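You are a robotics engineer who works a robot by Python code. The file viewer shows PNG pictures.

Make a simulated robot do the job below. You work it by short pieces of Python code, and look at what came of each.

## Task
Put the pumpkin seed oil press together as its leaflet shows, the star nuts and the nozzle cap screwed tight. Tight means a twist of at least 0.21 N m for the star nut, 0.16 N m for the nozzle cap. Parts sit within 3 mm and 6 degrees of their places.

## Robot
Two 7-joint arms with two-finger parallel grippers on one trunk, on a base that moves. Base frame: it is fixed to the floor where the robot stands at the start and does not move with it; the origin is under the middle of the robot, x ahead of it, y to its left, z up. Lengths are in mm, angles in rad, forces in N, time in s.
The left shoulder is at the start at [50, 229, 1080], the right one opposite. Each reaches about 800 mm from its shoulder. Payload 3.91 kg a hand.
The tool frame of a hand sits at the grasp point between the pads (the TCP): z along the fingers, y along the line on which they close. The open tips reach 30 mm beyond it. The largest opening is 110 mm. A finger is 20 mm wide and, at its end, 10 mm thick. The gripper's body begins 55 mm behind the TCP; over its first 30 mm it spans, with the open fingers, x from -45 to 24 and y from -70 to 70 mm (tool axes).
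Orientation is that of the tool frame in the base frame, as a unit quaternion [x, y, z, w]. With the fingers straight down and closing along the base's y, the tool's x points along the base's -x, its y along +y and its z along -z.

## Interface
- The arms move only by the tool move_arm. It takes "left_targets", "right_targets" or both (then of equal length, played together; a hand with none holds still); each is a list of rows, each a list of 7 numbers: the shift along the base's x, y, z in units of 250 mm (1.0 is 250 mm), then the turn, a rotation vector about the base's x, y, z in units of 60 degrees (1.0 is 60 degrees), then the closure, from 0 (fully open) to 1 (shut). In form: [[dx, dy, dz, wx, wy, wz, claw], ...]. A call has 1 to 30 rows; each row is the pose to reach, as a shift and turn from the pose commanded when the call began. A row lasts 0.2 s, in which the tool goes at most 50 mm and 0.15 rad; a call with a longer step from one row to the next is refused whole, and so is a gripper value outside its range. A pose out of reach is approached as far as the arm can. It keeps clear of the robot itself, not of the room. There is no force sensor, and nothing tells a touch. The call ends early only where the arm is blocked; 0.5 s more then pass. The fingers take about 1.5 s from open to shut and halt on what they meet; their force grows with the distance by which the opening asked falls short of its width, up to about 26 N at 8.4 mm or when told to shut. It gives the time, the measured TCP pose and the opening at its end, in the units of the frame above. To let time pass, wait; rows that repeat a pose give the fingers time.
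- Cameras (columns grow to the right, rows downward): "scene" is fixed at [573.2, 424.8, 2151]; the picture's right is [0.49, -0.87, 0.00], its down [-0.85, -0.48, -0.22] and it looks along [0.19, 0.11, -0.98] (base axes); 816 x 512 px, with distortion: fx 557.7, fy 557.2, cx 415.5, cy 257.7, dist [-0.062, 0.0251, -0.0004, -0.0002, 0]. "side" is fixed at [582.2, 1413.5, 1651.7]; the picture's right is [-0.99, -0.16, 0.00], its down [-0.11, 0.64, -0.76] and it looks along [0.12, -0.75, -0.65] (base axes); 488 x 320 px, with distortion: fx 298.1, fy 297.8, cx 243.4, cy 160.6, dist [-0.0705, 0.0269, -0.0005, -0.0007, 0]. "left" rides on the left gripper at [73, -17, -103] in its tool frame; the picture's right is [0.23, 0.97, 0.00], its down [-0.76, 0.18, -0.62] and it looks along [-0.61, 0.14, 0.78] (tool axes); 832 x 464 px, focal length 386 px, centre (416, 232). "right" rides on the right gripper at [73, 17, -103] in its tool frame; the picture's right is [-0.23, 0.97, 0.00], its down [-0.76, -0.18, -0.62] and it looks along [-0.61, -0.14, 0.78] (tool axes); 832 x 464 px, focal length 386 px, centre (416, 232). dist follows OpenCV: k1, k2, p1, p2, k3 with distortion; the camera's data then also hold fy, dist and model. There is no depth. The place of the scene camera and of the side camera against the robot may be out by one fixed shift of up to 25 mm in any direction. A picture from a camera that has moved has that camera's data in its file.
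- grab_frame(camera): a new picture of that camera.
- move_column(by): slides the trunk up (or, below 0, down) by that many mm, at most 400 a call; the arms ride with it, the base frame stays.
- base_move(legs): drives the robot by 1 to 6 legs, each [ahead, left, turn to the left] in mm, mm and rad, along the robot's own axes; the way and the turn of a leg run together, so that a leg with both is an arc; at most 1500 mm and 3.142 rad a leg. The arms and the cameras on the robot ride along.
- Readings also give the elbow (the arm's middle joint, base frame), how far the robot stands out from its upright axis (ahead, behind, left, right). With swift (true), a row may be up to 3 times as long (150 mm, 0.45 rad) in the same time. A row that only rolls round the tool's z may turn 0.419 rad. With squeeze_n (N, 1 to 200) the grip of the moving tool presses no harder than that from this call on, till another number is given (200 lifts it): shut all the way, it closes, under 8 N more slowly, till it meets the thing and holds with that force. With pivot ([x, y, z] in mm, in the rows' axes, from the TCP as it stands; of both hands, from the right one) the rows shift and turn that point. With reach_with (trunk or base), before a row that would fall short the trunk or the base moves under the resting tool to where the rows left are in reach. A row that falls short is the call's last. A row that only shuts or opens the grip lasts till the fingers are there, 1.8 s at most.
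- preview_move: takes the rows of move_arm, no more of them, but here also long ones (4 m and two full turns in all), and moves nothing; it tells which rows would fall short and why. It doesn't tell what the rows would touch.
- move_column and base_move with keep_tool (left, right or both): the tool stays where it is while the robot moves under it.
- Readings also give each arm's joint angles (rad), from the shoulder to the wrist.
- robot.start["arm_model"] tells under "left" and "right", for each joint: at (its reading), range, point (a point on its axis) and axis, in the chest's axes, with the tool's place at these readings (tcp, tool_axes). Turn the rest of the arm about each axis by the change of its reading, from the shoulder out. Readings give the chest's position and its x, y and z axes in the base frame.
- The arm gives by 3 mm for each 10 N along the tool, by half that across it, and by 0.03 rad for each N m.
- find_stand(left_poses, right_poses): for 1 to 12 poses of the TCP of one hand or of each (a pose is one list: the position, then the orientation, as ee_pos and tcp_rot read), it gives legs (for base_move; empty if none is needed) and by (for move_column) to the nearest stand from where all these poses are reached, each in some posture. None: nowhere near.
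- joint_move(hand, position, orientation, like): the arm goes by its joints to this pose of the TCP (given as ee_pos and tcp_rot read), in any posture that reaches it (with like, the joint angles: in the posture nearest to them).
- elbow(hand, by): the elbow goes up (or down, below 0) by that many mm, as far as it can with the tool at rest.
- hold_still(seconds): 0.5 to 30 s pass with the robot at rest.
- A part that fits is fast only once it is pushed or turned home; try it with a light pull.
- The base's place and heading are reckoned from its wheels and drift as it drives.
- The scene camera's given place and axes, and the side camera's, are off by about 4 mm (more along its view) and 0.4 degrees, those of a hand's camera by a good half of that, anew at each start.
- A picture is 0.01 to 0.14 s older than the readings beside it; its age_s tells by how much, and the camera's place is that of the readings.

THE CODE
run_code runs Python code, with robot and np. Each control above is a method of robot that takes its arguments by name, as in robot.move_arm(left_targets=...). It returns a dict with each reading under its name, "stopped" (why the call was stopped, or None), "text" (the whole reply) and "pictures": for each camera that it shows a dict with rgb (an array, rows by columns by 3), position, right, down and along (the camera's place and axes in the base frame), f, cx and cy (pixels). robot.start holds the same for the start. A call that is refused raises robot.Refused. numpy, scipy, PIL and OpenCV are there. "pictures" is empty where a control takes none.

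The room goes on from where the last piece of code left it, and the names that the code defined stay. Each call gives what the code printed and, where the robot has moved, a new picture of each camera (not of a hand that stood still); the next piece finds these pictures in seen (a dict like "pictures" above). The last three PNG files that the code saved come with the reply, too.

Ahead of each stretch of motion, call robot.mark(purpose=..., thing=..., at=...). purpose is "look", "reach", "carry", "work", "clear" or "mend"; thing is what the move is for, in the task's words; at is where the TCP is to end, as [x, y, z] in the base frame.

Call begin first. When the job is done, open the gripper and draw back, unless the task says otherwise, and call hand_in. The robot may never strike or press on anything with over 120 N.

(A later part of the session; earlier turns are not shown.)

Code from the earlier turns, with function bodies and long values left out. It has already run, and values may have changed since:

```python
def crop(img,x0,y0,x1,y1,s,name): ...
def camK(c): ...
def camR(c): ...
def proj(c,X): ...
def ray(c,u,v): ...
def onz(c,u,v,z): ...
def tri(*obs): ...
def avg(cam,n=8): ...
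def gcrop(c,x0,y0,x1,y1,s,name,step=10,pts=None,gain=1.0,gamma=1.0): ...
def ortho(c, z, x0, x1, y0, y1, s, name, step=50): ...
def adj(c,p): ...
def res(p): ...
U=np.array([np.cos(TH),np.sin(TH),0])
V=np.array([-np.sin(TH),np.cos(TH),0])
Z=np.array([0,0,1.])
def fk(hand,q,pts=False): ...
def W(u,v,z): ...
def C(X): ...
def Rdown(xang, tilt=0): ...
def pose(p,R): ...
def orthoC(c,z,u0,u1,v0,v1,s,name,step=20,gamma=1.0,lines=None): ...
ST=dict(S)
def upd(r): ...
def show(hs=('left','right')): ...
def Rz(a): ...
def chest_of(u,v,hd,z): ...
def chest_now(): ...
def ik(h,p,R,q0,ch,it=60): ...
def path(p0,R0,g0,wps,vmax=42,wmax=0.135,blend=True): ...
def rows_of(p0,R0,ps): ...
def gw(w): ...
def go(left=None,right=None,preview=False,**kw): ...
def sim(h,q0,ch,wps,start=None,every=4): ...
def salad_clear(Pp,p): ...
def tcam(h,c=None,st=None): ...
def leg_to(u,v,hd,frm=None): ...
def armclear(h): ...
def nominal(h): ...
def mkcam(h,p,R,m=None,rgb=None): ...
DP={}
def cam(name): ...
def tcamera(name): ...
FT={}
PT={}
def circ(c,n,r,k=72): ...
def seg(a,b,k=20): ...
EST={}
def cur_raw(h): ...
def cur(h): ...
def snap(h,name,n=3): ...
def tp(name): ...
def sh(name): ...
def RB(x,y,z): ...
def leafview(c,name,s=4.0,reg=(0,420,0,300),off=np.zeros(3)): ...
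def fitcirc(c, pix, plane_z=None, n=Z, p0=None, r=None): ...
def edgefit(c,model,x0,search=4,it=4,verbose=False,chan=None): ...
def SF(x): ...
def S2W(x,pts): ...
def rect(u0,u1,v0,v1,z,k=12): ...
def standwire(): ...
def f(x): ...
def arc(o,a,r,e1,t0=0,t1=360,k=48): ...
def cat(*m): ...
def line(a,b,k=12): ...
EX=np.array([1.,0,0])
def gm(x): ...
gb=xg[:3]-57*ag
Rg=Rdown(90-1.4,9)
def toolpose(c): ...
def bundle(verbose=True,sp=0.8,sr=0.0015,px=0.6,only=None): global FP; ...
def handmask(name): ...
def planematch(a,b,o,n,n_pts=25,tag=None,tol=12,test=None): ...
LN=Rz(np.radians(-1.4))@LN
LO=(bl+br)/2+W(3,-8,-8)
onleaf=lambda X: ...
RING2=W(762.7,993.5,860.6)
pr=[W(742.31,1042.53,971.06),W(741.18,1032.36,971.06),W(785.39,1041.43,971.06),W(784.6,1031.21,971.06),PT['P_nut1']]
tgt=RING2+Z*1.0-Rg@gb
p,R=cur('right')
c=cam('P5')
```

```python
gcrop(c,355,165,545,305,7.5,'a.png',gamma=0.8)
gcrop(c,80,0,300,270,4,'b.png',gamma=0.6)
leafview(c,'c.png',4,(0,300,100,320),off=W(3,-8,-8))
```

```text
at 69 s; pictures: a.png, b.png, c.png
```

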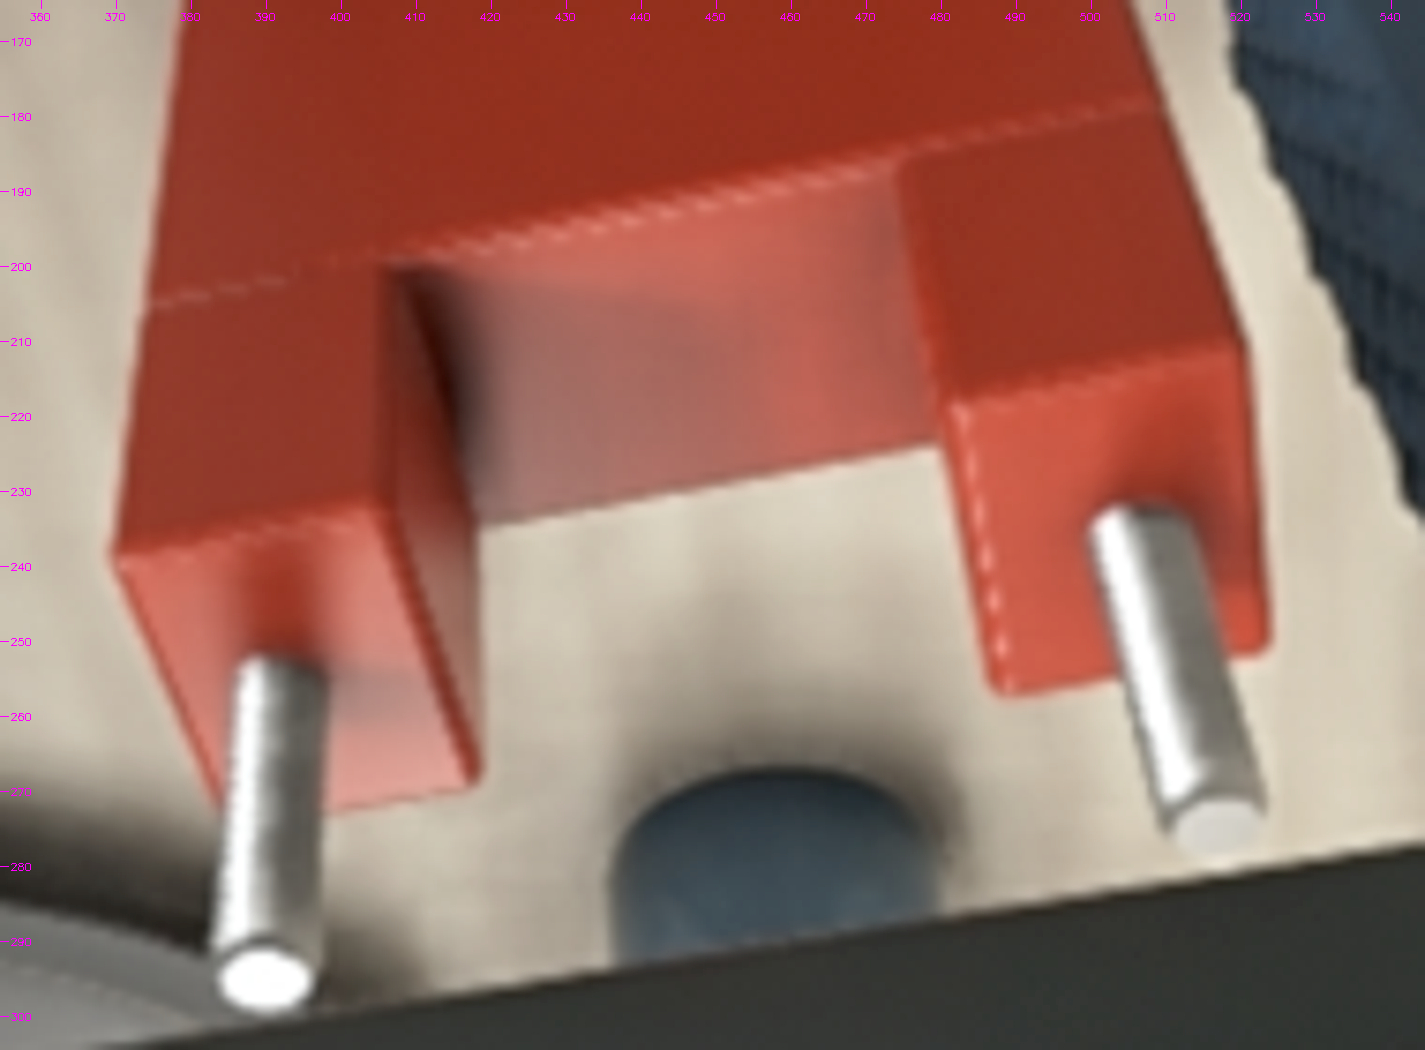

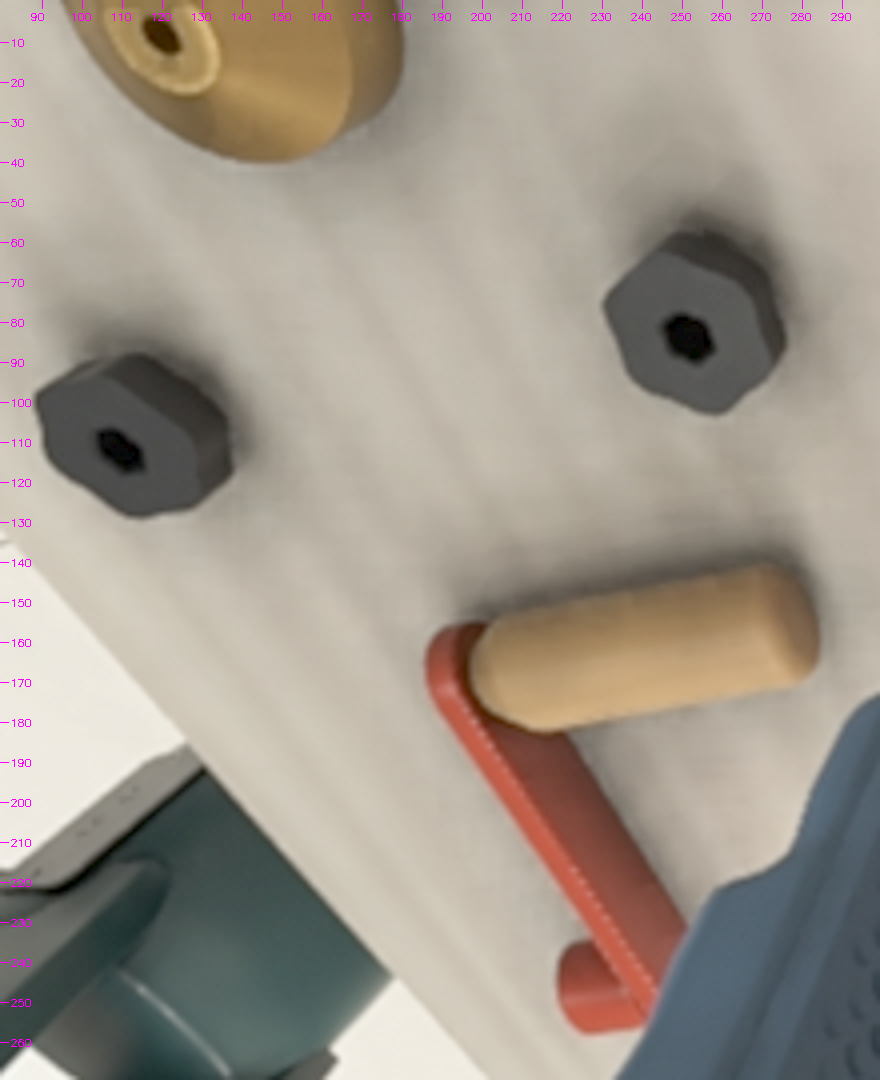

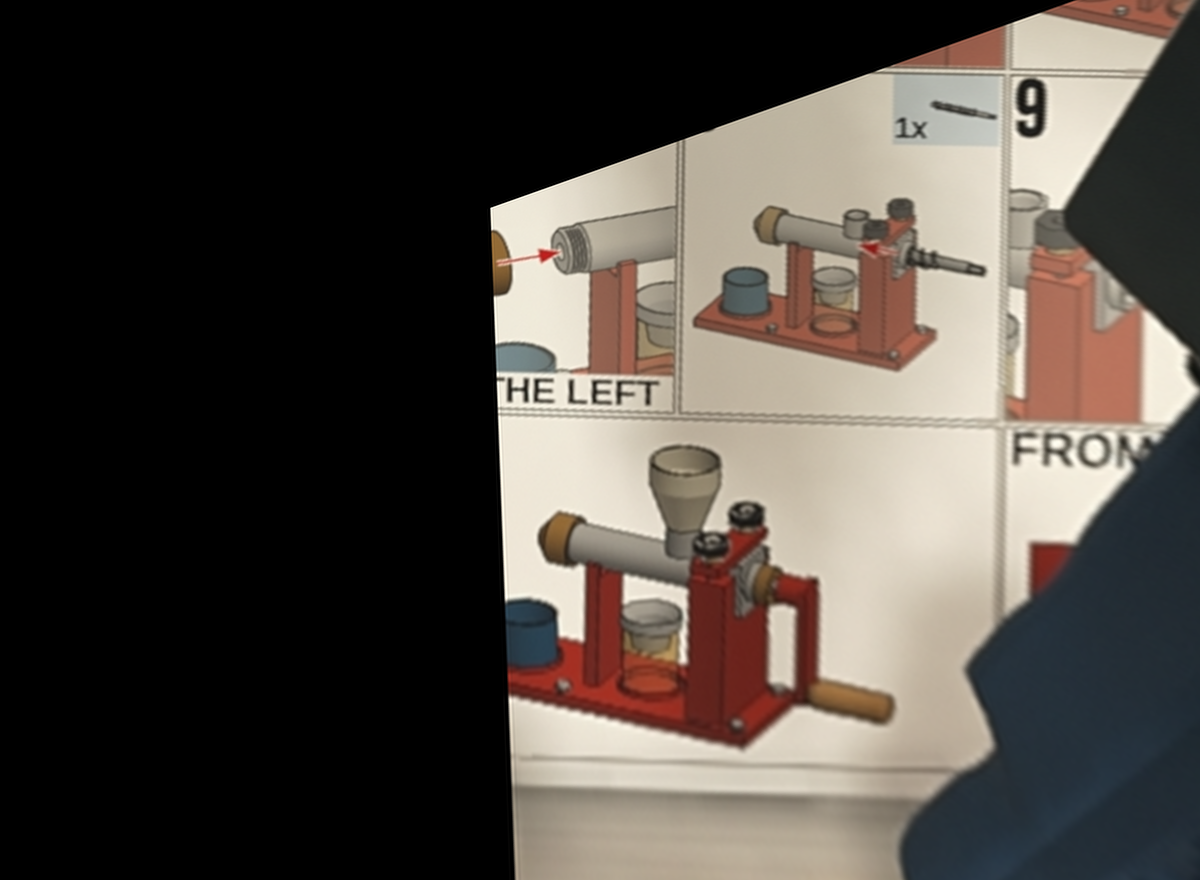

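```python
print(planematch('P5','P1',LO,LN,test=onleaf),planematch('P5','P3',LO,LN,test=onleaf))
FT['P_nut1']['P5']=(251.5,83.8); FT['P_nut2']['P5']=(109.5,112); FT['P_postbl']['P5']=(489,110.5); FT['P_prong']['P5']=(354,52.5)
FT.update({'P_studf':{'P1':(433.5,205.5),'P5':(390,295.2)},'P_f_fl':{'P1':(414,162.5),'P5':(369.3,238.3)},'P_f_bl':{'P1':(444,156.7),'P5':(406.3,232)},'P_f_br':{'P1':(449.5,188.7),'P5':(418.8,269.7)},'P_b_bl':{'P1':(533,140),'P5':(520.8,209.5)}})
bundle('P')
c=cam('P5'); zt=np.mean([PT[k][2] for k in('P_f_fl','P_f_bl','P_f_br','P_b_bl')]); print('post top',zt)
for p in[(369.3,238.3),(406.3,232),(418.8,269.7),(481,217),(520.8,209.5),(486.5,258),(524.3,251.5),(392.3,255.5),(506.7,236.5)]: print(p,C(onz(c,*p,zt)))
zs=PT['P_studf'][2]; print(C(onz(c,390,295.2,zs)),C(onz(c,516.8,274.7,zs)))
for z in(950,955,960): print(z,[C(onz(c,*p,z)) for p in[(407.5,199),(418,234.7),(374,205),(509.5,177.5)]])
robot.mark(purpose='reach',thing='cake cup (blue)',at=[float(x) for x in W(746,727,897)])
go(right=[(W(755,960,1075),Rdown(90),gw(80)),(W(750,850,1070),Rdown(90),gw(80)),(W(746,745,1000),Rdown(90),gw(80))]); snap('right','P6'); sh('P6')
```

```text
53 19
left [-1.35 -1.31  2.09] [ 0.13 -0.29  0.03] +- [0.58 0.33 1.01] [0.09 0.13 0.11]
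right [-0.62 -0.63  1.65] [ 0.04  0.04 -0.01] +- [0.55 0.41 1.04] [0.12 0.14 0.11]
finger [-0.55  0.47 -0.88] rms 0.24
P1 [ 0.91 -0.11  0.31] [ 0.66 -0.83 -0.75]
P2 [-0.3   0.29 -0.39] [-0.35  1.09  0.26]
P3 [-0.24 -0.3   0.21] [-0.03  0.02  0.01]
P4 [ 0.02 -0.15 -0.07] [-0.03  0.06  0.04]
P5 [-0.24  0.28 -0.07] [-0.17 -0.69  0.51]
P_nut1 [ 638.26 1006.08  866.79] {'P1': 0.3, 'P2': 0.2, 'P3': 0.1, 'P5': 0.3}
P_nut2 [ 519.8  1014.65  866.5 ] {'P1': 0.2, 'P2': 0.2, 'P5': 0.0}
P_postbl [806.05 938.22 862.5 ] {'P1': 0.7, 'P2': 0.7, 'P5': 0.8}
P_prong [ 741.94 1033.43  971.31] {'P1': 0.3, 'P2': 0.1, 'P5': 0.3}
P_studf [ 727.51  924.03 1020.88] {'P1': 0.1, 'P5': 0.1}
P_f_fl [718.22 939.63 988.88] {'P1': 0.4, 'P5': 0.3}
P_f_bl [740.92 940.86 991.16] {'P1': 0.6, 'P5': 0.5}
P_f_br [739.76 907.51 990.14] {'P1': 0.0, 'P5': 0.0}
P_b_bl [805.45 937.25 987.81] {'P1': 0.3, 'P5': 0.2}
post top 989.4987031696596
(369.3, 238.3) [718.43 939.95 989.5 ]
(406.3, 232) [740.47 939.12 989.5 ]
(418.8, 269.7) [739.59 906.81 989.5 ]
(481, 217) [783.43 939.15 989.5 ]
(520.8, 209.5) [805.19 938.82 989.5 ]
(486.5, 258) [782.01 906.23 989.5 ]
(524.3, 251.5) [804.72 905.9  989.5 ]
(392.3, 255.5) [727.22 923.07 989.5 ]
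(506.7, 236.5) [795.73 920.83 989.5 ]
[ 727.51  923.95 1020.88] [ 795.41  922.77 1020.88]
950 [array([739.17, 933.46, 950.  ]), array([738.  , 901.14, 950.  ]), array([716.25, 934.41, 950.  ]), array([805.88, 933.17, 950.  ])]
955 [array([740.21, 937.01, 955.  ]), array([739.07, 905.48, 955.  ]), array([717.85, 937.94, 955.  ]), array([805.29, 936.73, 955.  ])]
960 [array([741.24, 940.56, 960.  ]), array([740.13, 909.82, 960.  ]), array([719.44, 941.46, 960.  ]), array([804.7 , 940.28, 960.  ])]
P6 fused [ 744.41  745.86 1000.7 ] x [0.0004, 1.0, 0.0004] z [0.0009, 0.0004, -1.0] w 79.8
at 71 s; pictures: scene, right, side
```

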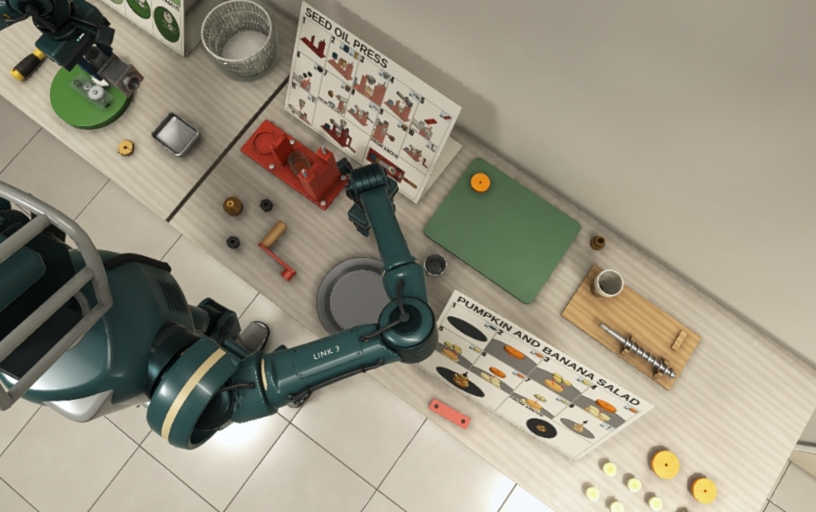

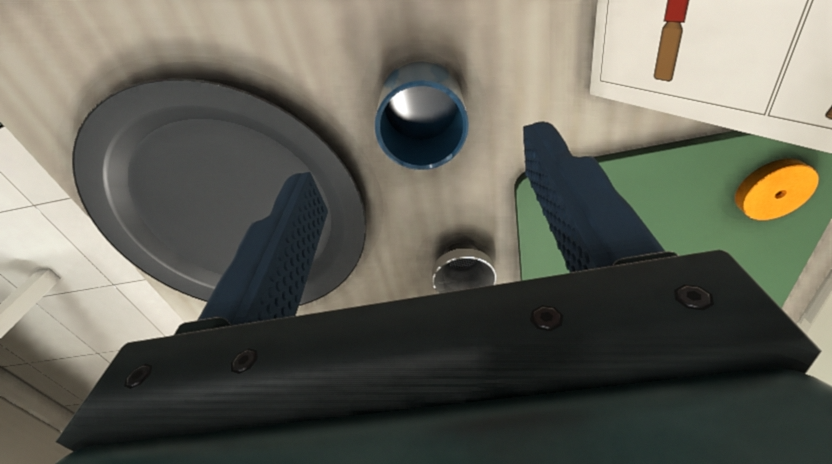

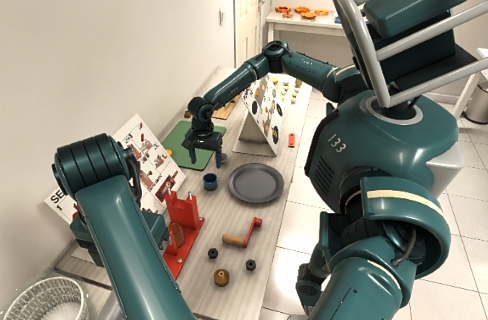

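```python
c=cam('P6'); gcrop(c,360,45,520,300,4.5,'a.png',gamma=0.7)
def cupm(x):
    o=W(x[0],x[1],850); return cat(arc(o+Z*x[2],Z,x[3],V,k=72),arc(o,Z,x[3],V,-60,60,30))
X=onz(c,421.5,126,894); print(C(X))
xc,e,ok=edgefit(c,cupm,[*C(X)[:2],44,26.5],search=4); print(xc,e,ok)
gcrop(c,360,45,490,185,7,'b.png',gamma=0.7,pts=proj(c,cupm(xc)[0]))
print(tri((c,421.5,126.5),(cam('P1'),465.3,230.8)))
```

```text
[743.55 730.93 894.  ]
[743.34 731.24  47.3   25.99] 0.22444714335746566 0.9901960784313726
(array([822.  , 638.71, 889.99]), [np.float64(0.004775004386222963), np.float64(0.004775004385998653)])
at 71 s; pictures: a.png, b.png
```

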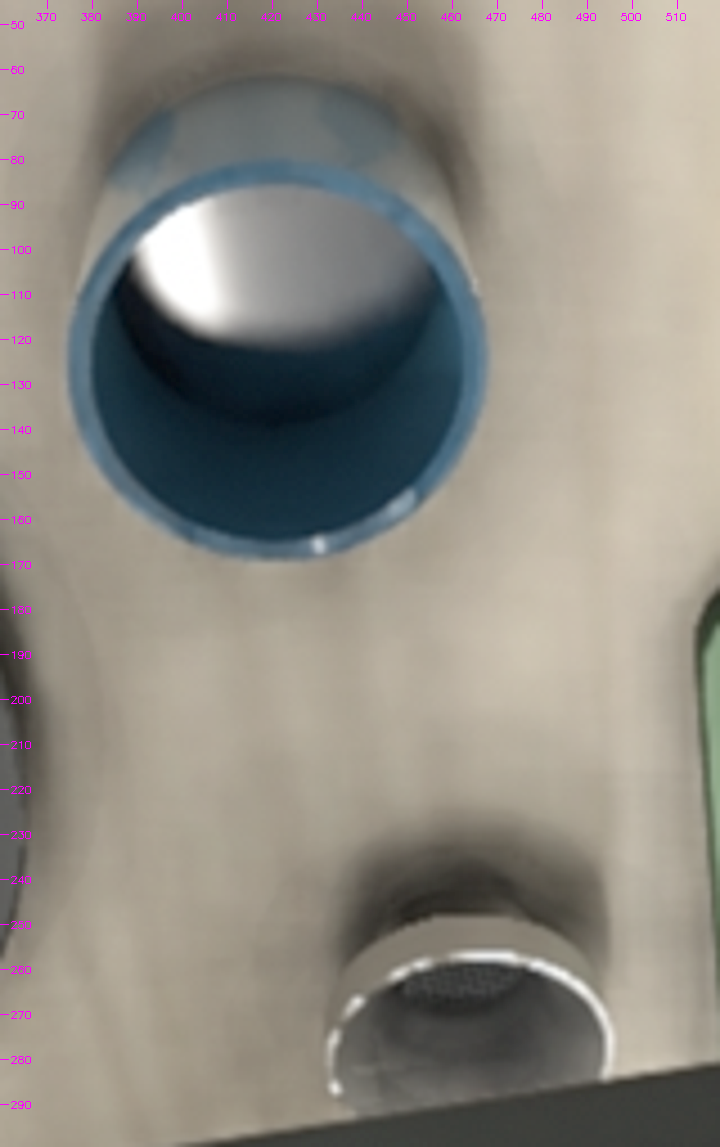

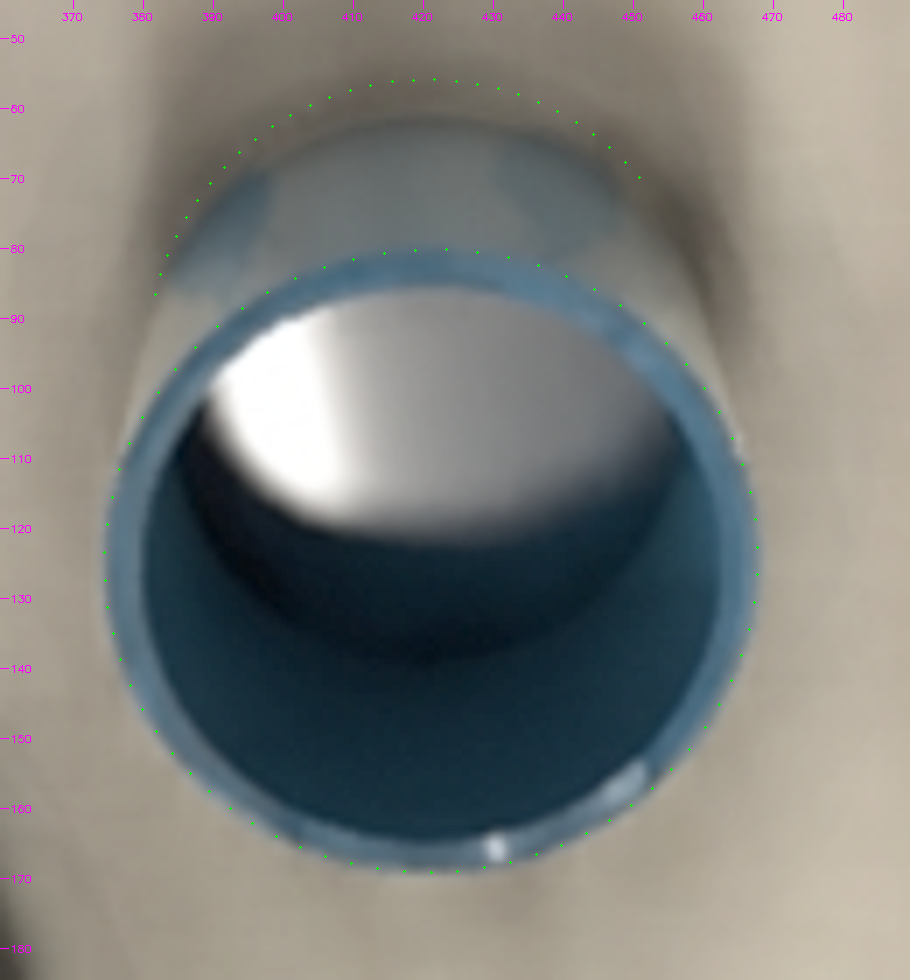

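```python
xc,e,ok=edgefit(c,cupm,[743.6,728.7,40.5,26.8],search=2); print(xc,e,ok)
R0=Rdown(90)
go(right=[(W(xc[0],xc[1],935),R0,gw(76),30),(W(xc[0],xc[1],892),R0,gw(72),20)]); snap('right','P7'); sh('P7')
c7=cam('P7'); x7,e,ok=edgefit(c7,cupm,xc,search=6); print(x7,e,ok)
gcrop(c7,300,60,540,290,4,'a.png',gamma=0.7,pts=proj(c7,cupm(x7)[0]))
off=C(tp('P7')[0])[:2]-x7[:2]; print(off)
if abs(off).max()<4:
    go(right=[(None,None,1)]); snap('right','P8'); sh('P8')
    robot.mark(purpose='carry',thing='cake cup (blue)',at=[float(x) for x in W(765,1110,904)])
    p,R=cur('right'); go(right=[(p+Z*15,None,1,15),(W(700,770,1130),None,1)]); snap('right','P9'); show()
```

```text
[742.61 727.39  38.27  27.13] 0.11035574948796856 0.9901960784313726
P7 fused [743.27 727.28 892.24] x [0.0002, 1.0, -0.002] z [-0.0024, -0.002, -1.0] w 72.0
[742.85 726.17  38.55  27.52] 0.2749647517961238 0.9803921568627451
[0.41 1.11]
P8 fused [742.24 728.04 891.58] x [0.0004, 1.0, 0.0019] z [0.0028, 0.0019, -1.0] w 53.4
left uvz [ 641.03 1274.73 1251.1 ] x [0.037, -0.999, -0.006] z [-0.003, 0.005, -1.0] w 33.7 q [2.039, 1.141, -1.604, 1.854, -1.269, 1.892, -0.812] elb [ 413.49 1447.32 1343.  ]
right uvz [ 697.91  767.28 1132.56] x [0.001, 1.0, 0.002] z [0.002, 0.002, -1.0] w 53.4 q [1.897, 0.791, -1.834, 1.871, -1.361, 1.477, -0.494] elb [ 538.42  512.88 1346.1 ]
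base [252.7  940.28] 2.3 chest z 1276.3 out [497.0, 295.0, 566.0, 502.0] t 76.2
at 76 s; pictures: scene, right, side, a.png
```

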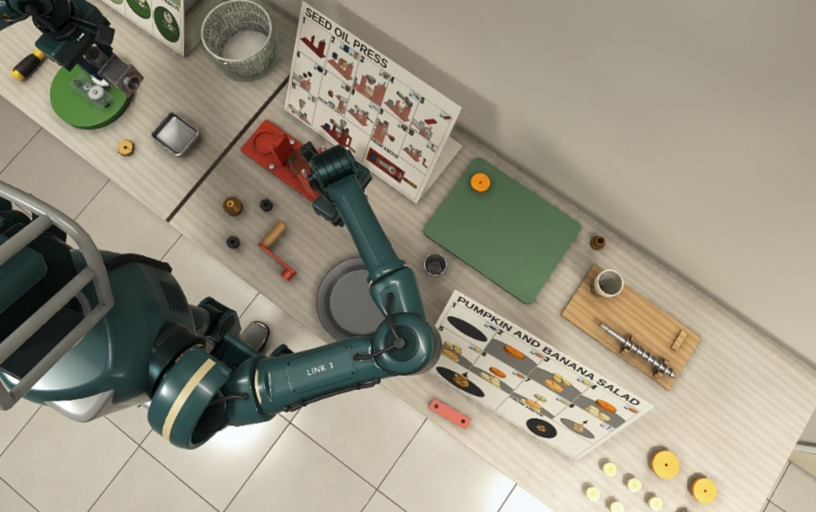

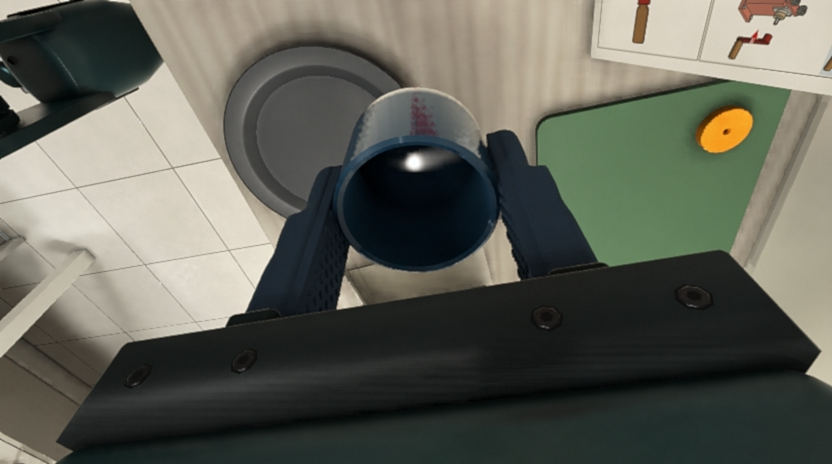

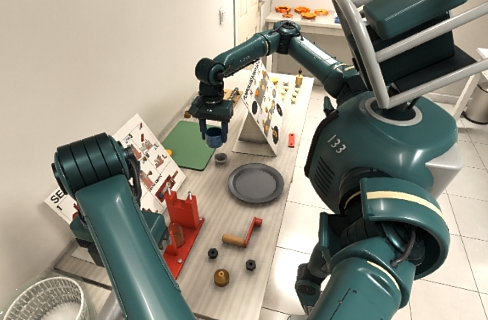

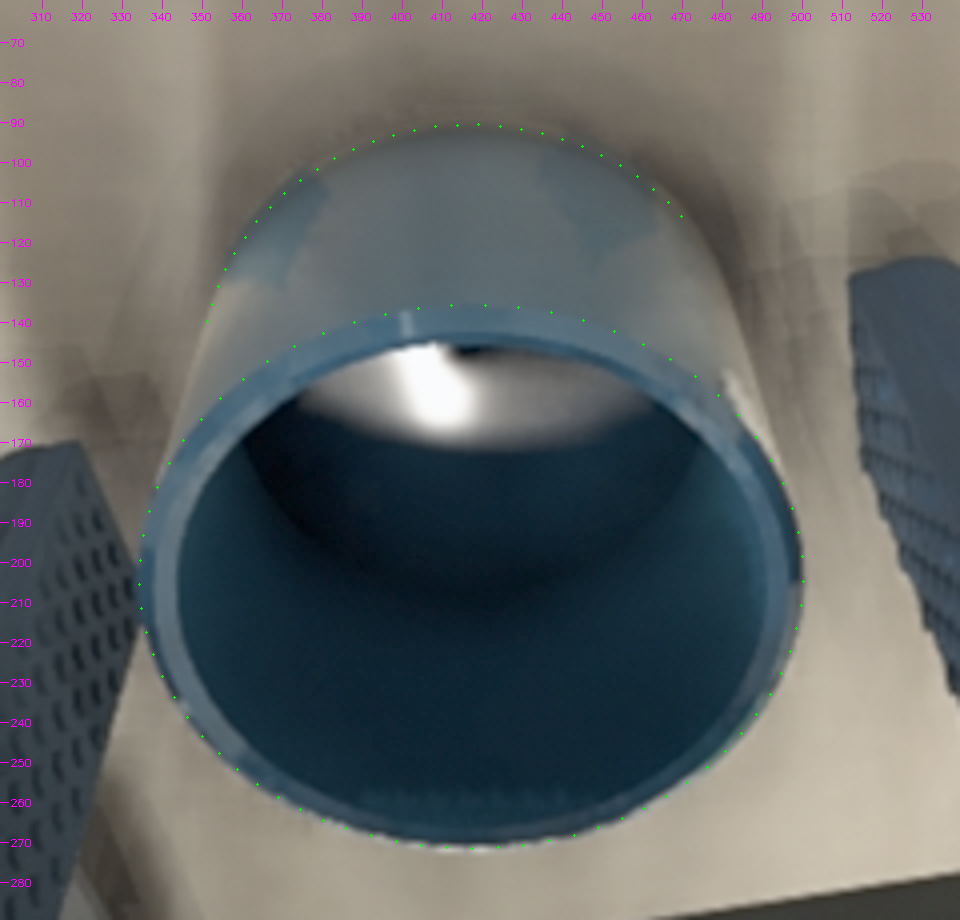

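```python
ch=chest_of(252.7,940.3,13,1216)
print('cup');q=sim('right',ST['right_joint angles'],ch,[(W(700,1000,1085),Rdown(90),1),(W(760,1110,1030),None,1),(W(765,1110,903),None,1)],every=3)
print('barrel');q=sim('left',ST['left_joint angles'],ch,[(W(762,967,1100),Rdown(269),1),(W(762,967,993),None,1)],every=4)
def Rhor(zdir,xdir):
    z=np.array(zdir,float)/np.linalg.norm(zdir); x=np.array(xdir,float); x=x-z*(x@z); x/=np.linalg.norm(x); return np.stack([x,np.cross(z,x),z],1)
print('cap');q=sim('left',q,ch,[(W(587,1070,1000),Rdown(200),1),(W(587,1070,880),None,1),(W(650,1150,1000),None,1),(W(766,1170,978),Rhor(-V,-U),1),(W(766,1110,978),None,1)],every=4)
```

```text
cup
0 [ 717.  892. 1075.] [ 1.89  0.69 -1.82  1.84 -1.34  1.47 -0.38] 0.0 0.0 elb [ 628.  606. 1291.] wr [ 717.  892. 1265.] salad 204
3 [ 700. 1000. 1085.] [ 1.89  0.36 -1.78  1.64 -1.28  1.46 -0.1 ] 0.0 0.0 elb [ 650.  705. 1304.] wr [ 700. 1000. 1275.] salad 269
6 [ 745. 1082. 1044.] [ 1.76  0.06 -1.81  1.18 -1.31  1.44 -0.26] 0.0 0.0 elb [ 651.  799. 1269.] wr [ 745. 1082. 1234.] salad 321
9 [ 762. 1110.  966.] [ 1.6  -0.08 -1.87  0.93 -1.37  1.35 -0.35] 0.0 0.0 elb [ 642.  841. 1219.] wr [ 762. 1110. 1157.] salad 338
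11 [ 765. 1110.  903.] [ 1.48 -0.13 -1.92  0.83 -1.41  1.26 -0.4 ] 0.0 0.0 elb [ 635.  853. 1181.] wr [ 765. 1110. 1093.] salad 341
barrel
0 [ 588. 1310. 1183.] [ 2.01  1.05 -1.61  1.86 -1.26  1.84 -0.74] 0.0 0.0 elb [ 343. 1462. 1289.] wr [ 588. 1309. 1373.] salad 793
4 [ 657. 1173. 1150.] [ 1.92  0.62 -1.63  1.73 -1.27  1.67 -0.57] 0.0 0.0 elb [ 454. 1391. 1305.] wr [ 658. 1172. 1340.] salad 662
8 [ 727. 1036. 1117.] [ 1.83  0.15 -1.65  1.33 -1.31  1.6  -0.6 ] 0.0 0.0 elb [ 536. 1267. 1294.] wr [ 727. 1035. 1307.] salad 525
12 [ 762.  967. 1029.] [ 1.67 -0.12 -1.73  1.01 -1.4   1.48 -0.7 ] 0.0 0.0 elb [ 559. 1188. 1243.] wr [ 762.  967. 1219.] salad 461
13 [762. 967. 993.] [ 1.61 -0.13 -1.77  1.01 -1.43  1.42 -0.7 ] 0.0 0.0 elb [ 560. 1186. 1224.] wr [ 762.  967. 1183.] salad 461
cap
0 [743. 978. 994.] [ 1.63 -0.04 -1.77  1.17 -1.44  1.41 -0.75] 0.0 0.0 elb [ 558. 1211. 1229.] wr [ 743.  978. 1184.] salad 470
4 [ 665. 1024.  997.] [ 1.67  0.22 -1.77  1.65 -1.49  1.38 -1.07] 0.0 0.0 elb [ 537. 1291. 1242.] wr [ 665. 1024. 1187.] salad 513
8 [ 587. 1070. 1000.] [ 1.7   0.45 -1.79  2.04 -1.54  1.37 -1.44] 0.0 0.0 elb [ 503. 1352. 1249.] wr [ 587. 1070. 1190.] salad 563
12 [ 603. 1090.  910.] [ 1.55  0.45 -1.93  1.93 -1.72  1.23 -1.51] 0.0 0.0 elb [ 503. 1354. 1203.] wr [ 603. 1090. 1100.] salad 582
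16 [ 660. 1152.  998.] [ 1.67  0.65 -1.79  1.82 -1.47  1.28 -1.9 ] 0.0 0.0 elb [ 462. 1400. 1238.] wr [ 656. 1176. 1187.] salad 644
20 [ 698. 1158.  991.] [ 1.42  0.78 -1.59  1.61 -1.12  1.05 -2.49] 0.0 0.0 elb [ 429. 1426. 1181.] wr [ 685. 1274. 1141.] salad 653
24 [ 737. 1165.  984.] [ 0.93  0.59 -0.93  1.18 -0.97  1.35 -2.99] 0.0 0.0 elb [ 429. 1380. 1066.] wr [ 727. 1340. 1056.] salad 665
28 [ 766. 1140.  978.] [ 0.69  0.15 -0.17  0.99 -1.36  1.7  -3.  ] 24.4 0.082 elb [ 446. 1265.  993.] wr [ 741. 1321. 1000.] salad 645
29 [ 766. 1110.  978.] [ 0.68  0.08 -0.13  1.   -1.44  1.7  -3.  ] 20.6 0.069 elb [ 450. 1243.  988.] wr [ 746. 1294.  997.] salad 616
at 76 s; pictures: none, as the robot has not moved
```

```python
upd(robot.base_move(legs=[[0,0,float(np.radians(10.7))]])); upd(robot.move_column(by=-60)); show()
snap('right','Q0')
go(right=[(W(700,1000,1085),Rdown(89),1),(W(740,1120,1060),None,1)]); snap('right','Q1'); sh('Q1')
```

```text
left uvz [ 571.45 1341.07 1191.8 ] x [0.222, -0.975, -0.004] z [-0.002, 0.004, -1.0] w 33.7 q [2.037, 1.141, -1.606, 1.855, -1.271, 1.888, -0.81] elb [ 315.25 1468.97 1280.2 ]
right uvz [ 722.24  854.78 1072.3 ] x [-0.185, 0.983, -0.0] z [0.003, 0.0, -1.0] w 53.4 q [1.894, 0.791, -1.834, 1.873, -1.365, 1.473, -0.492] elb [ 611.51  575.5  1285.5 ]
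base [250.5 936.7] 12.67 chest z 1217.6 out [497.0, 295.0, 566.0, 502.0] t 78.8
Q1 fused [ 738.53 1123.49 1059.42] x [0.017, 0.9999, 0.0021] z [0.0007, 0.0021, -1.0] w 53.4
at 81 s; pictures: scene, right, left, side
```

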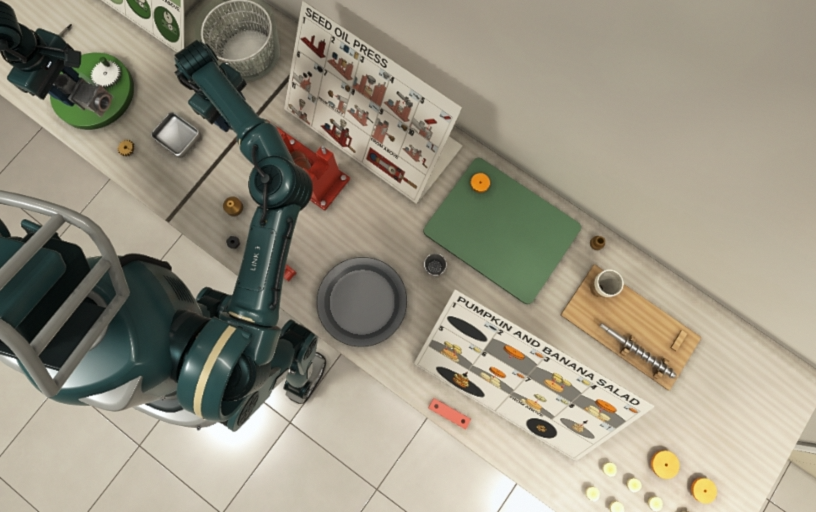

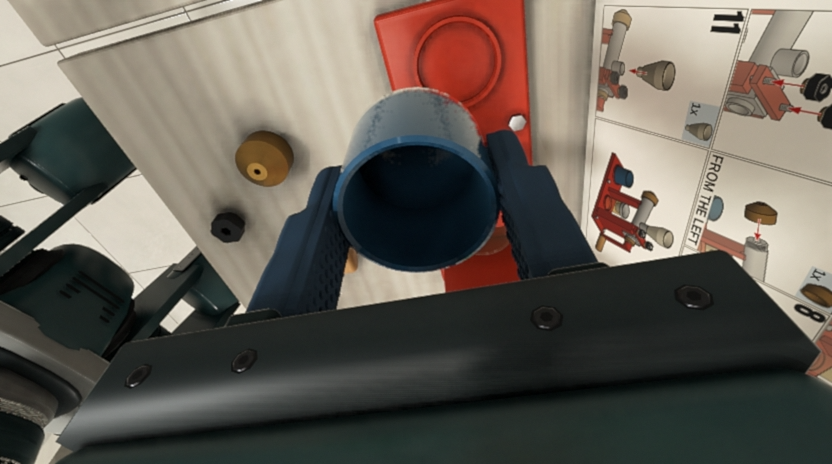

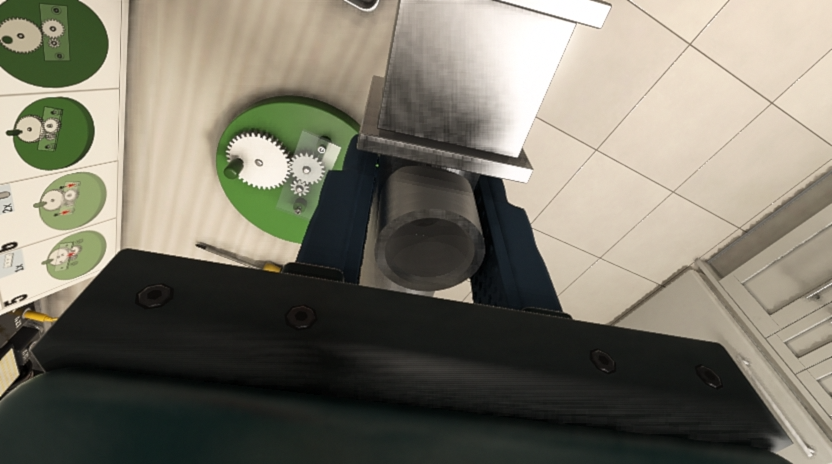

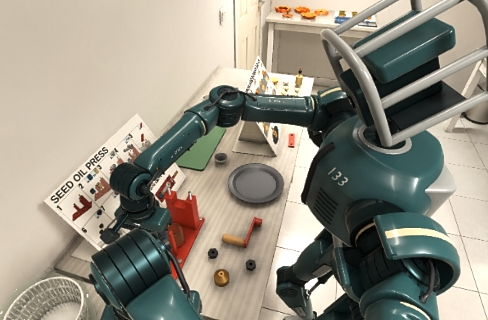

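```python
c=cam('Q1')
gcrop(c,365,0,545,140,7,'a.png',gamma=0.8)
def ringm(x): return arc(W(x[0],x[1],864),Z,x[2],V,-125,125,70)
X=C(onz(c,459,62,864)); print(X)
for r0 in(28.5,32.5):
    xr,e,ok=edgefit(c,ringm,[X[0],X[1],r0],search=2.5); print(xr,e,ok)
gcrop(c,365,0,545,140,7,'a.png',gamma=0.8,pts=proj(c,ringm(xr)[0]))
t=tcamera('Q1'); EZ=np.array([0,0,1.])
def cupt(x):
    o=np.array([x[0],x[1],x[2]]); return cat(arc(o,EZ,27.1,EX,k=72),arc(o+EZ*x[3],EZ,27.1,EX,-60,60,30))
xt,e,ok=edgefit(t,cupt,[-1,0,2,39],search=4); print(xt,e,ok)
gcrop(t,320,70,520,290,4,'b.png',gamma=0.7,pts=proj(t,cupt(xt)[0]))
leafview(c,'c.png',4,(0,200,80,320),off=W(3,-8,-8))
```

```text
[ 767.39 1112.68  864.  ]
[ 766.72 1111.34   30.57] 0.2583569892228551 1.0
[ 768.16 1110.69   32.14] 0.2716173947393433 0.9285714285714286
[ 0.61 -0.23  1.61 37.99] 0.2606409313490304 0.9803921568627451
at 81 s; pictures: a.png, b.png, c.png
```

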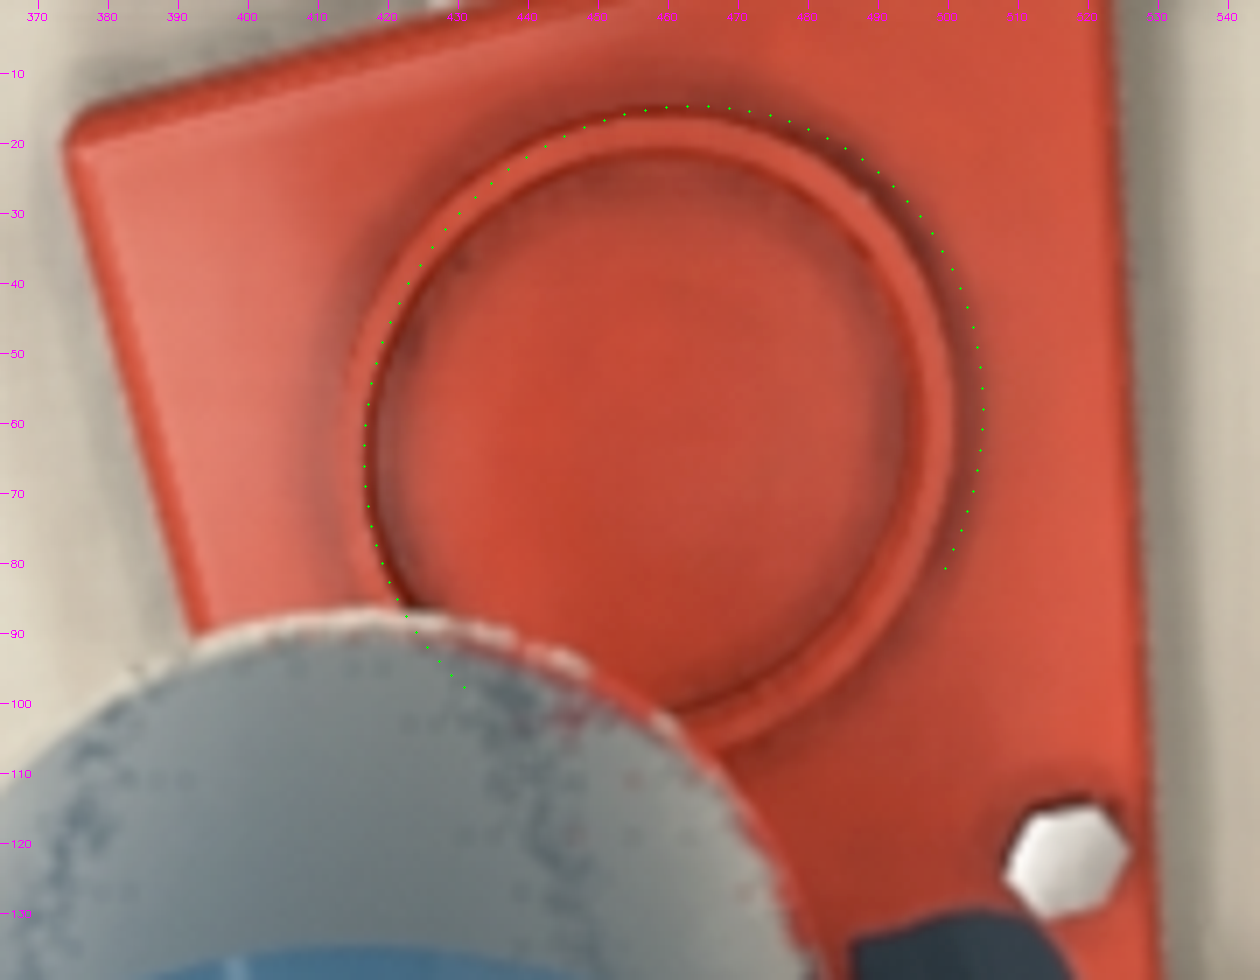

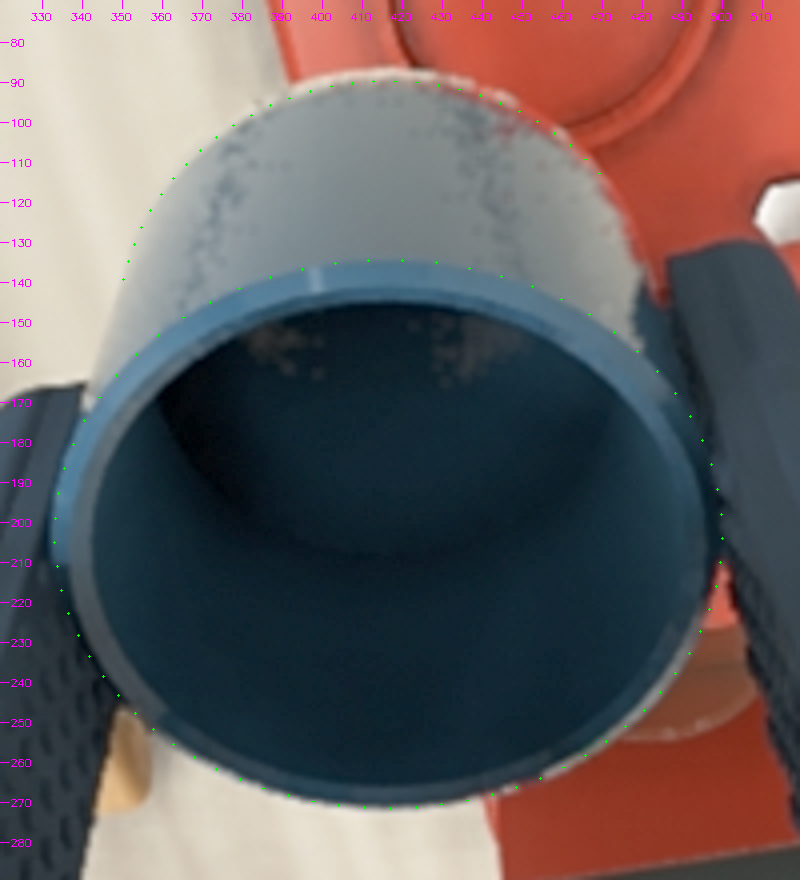

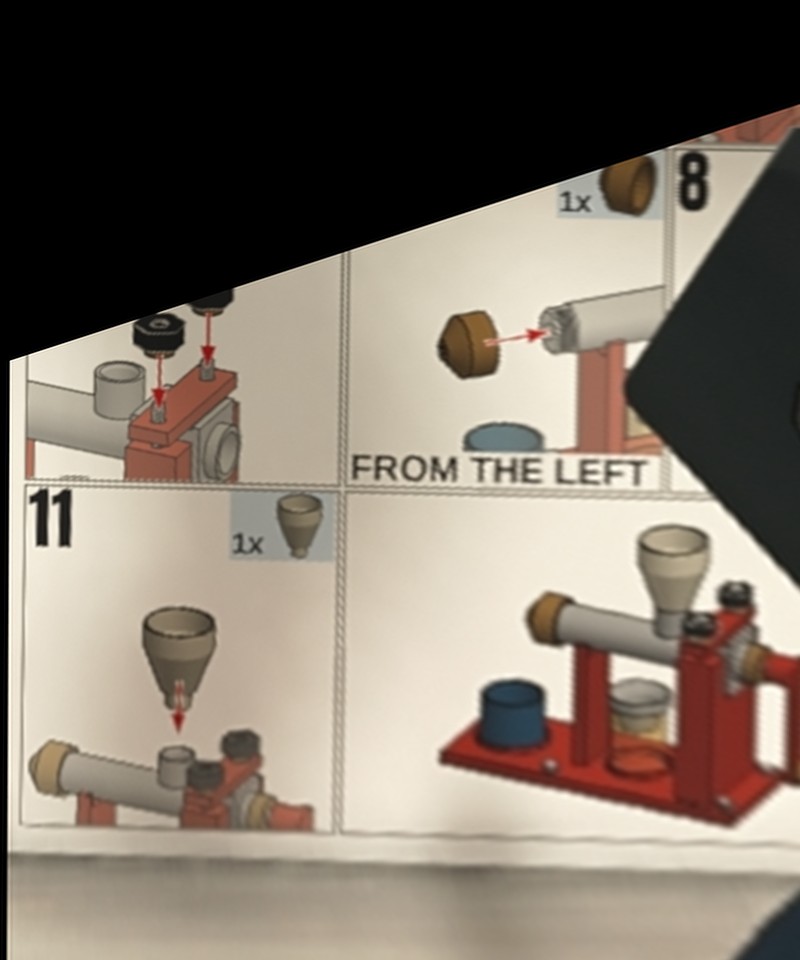

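```python
x,r,e=fitcirc(c,[(416.6,65),(421,45),(432,30),(445,22.7),(459,20.5),(475,24),(489,36),(496.3,58),(493,78),(482,94),(468,102.5),(422,85)],864); print(C(x),r,e)
RING1=x-Z*3; cb=np.array([0.6,-0.2,41.5]); R1=Rdown(89)
tgt=RING1+Z*11-R1@cb
go(right=[(tgt+Z*70,R1,1,35),(tgt+Z*15,R1,1,25),(tgt,R1,1,10)]); snap('right','Q2'); sh('Q2')
print(planematch('Q1','Q2',LO,LN,test=onleaf)); bundle(False); print(DP['Q1'],DP['Q2'])
c=cam('Q2'); p,R=tp('Q2'); print('bottom',C(p+R@cb))
gcrop(c,310,20,530,200,6,'a.png',pts=proj(c,np.vstack([circ(RING1+Z*3,Z,r),circ(RING1+Z*3,Z,r+3.2)])),gamma=0.7)
```

```text
[ 765.15 1110.9   864.  ] 29.25436177335194 0.5042837708710515
Q2 fused [ 766.72 1106.58  914.47] x [0.0167, 0.9999, 0.0002] z [-0.0001, 0.0003, -1.0] w 53.4
9
[-0.12 -0.27  0.01 -0.    0.   -0.  ] [ 0.12  0.27 -0.01  0.    0.    0.  ]
bottom [ 766.62 1107.47  872.96]
at 83 s; pictures: scene, right, side, a.png
```

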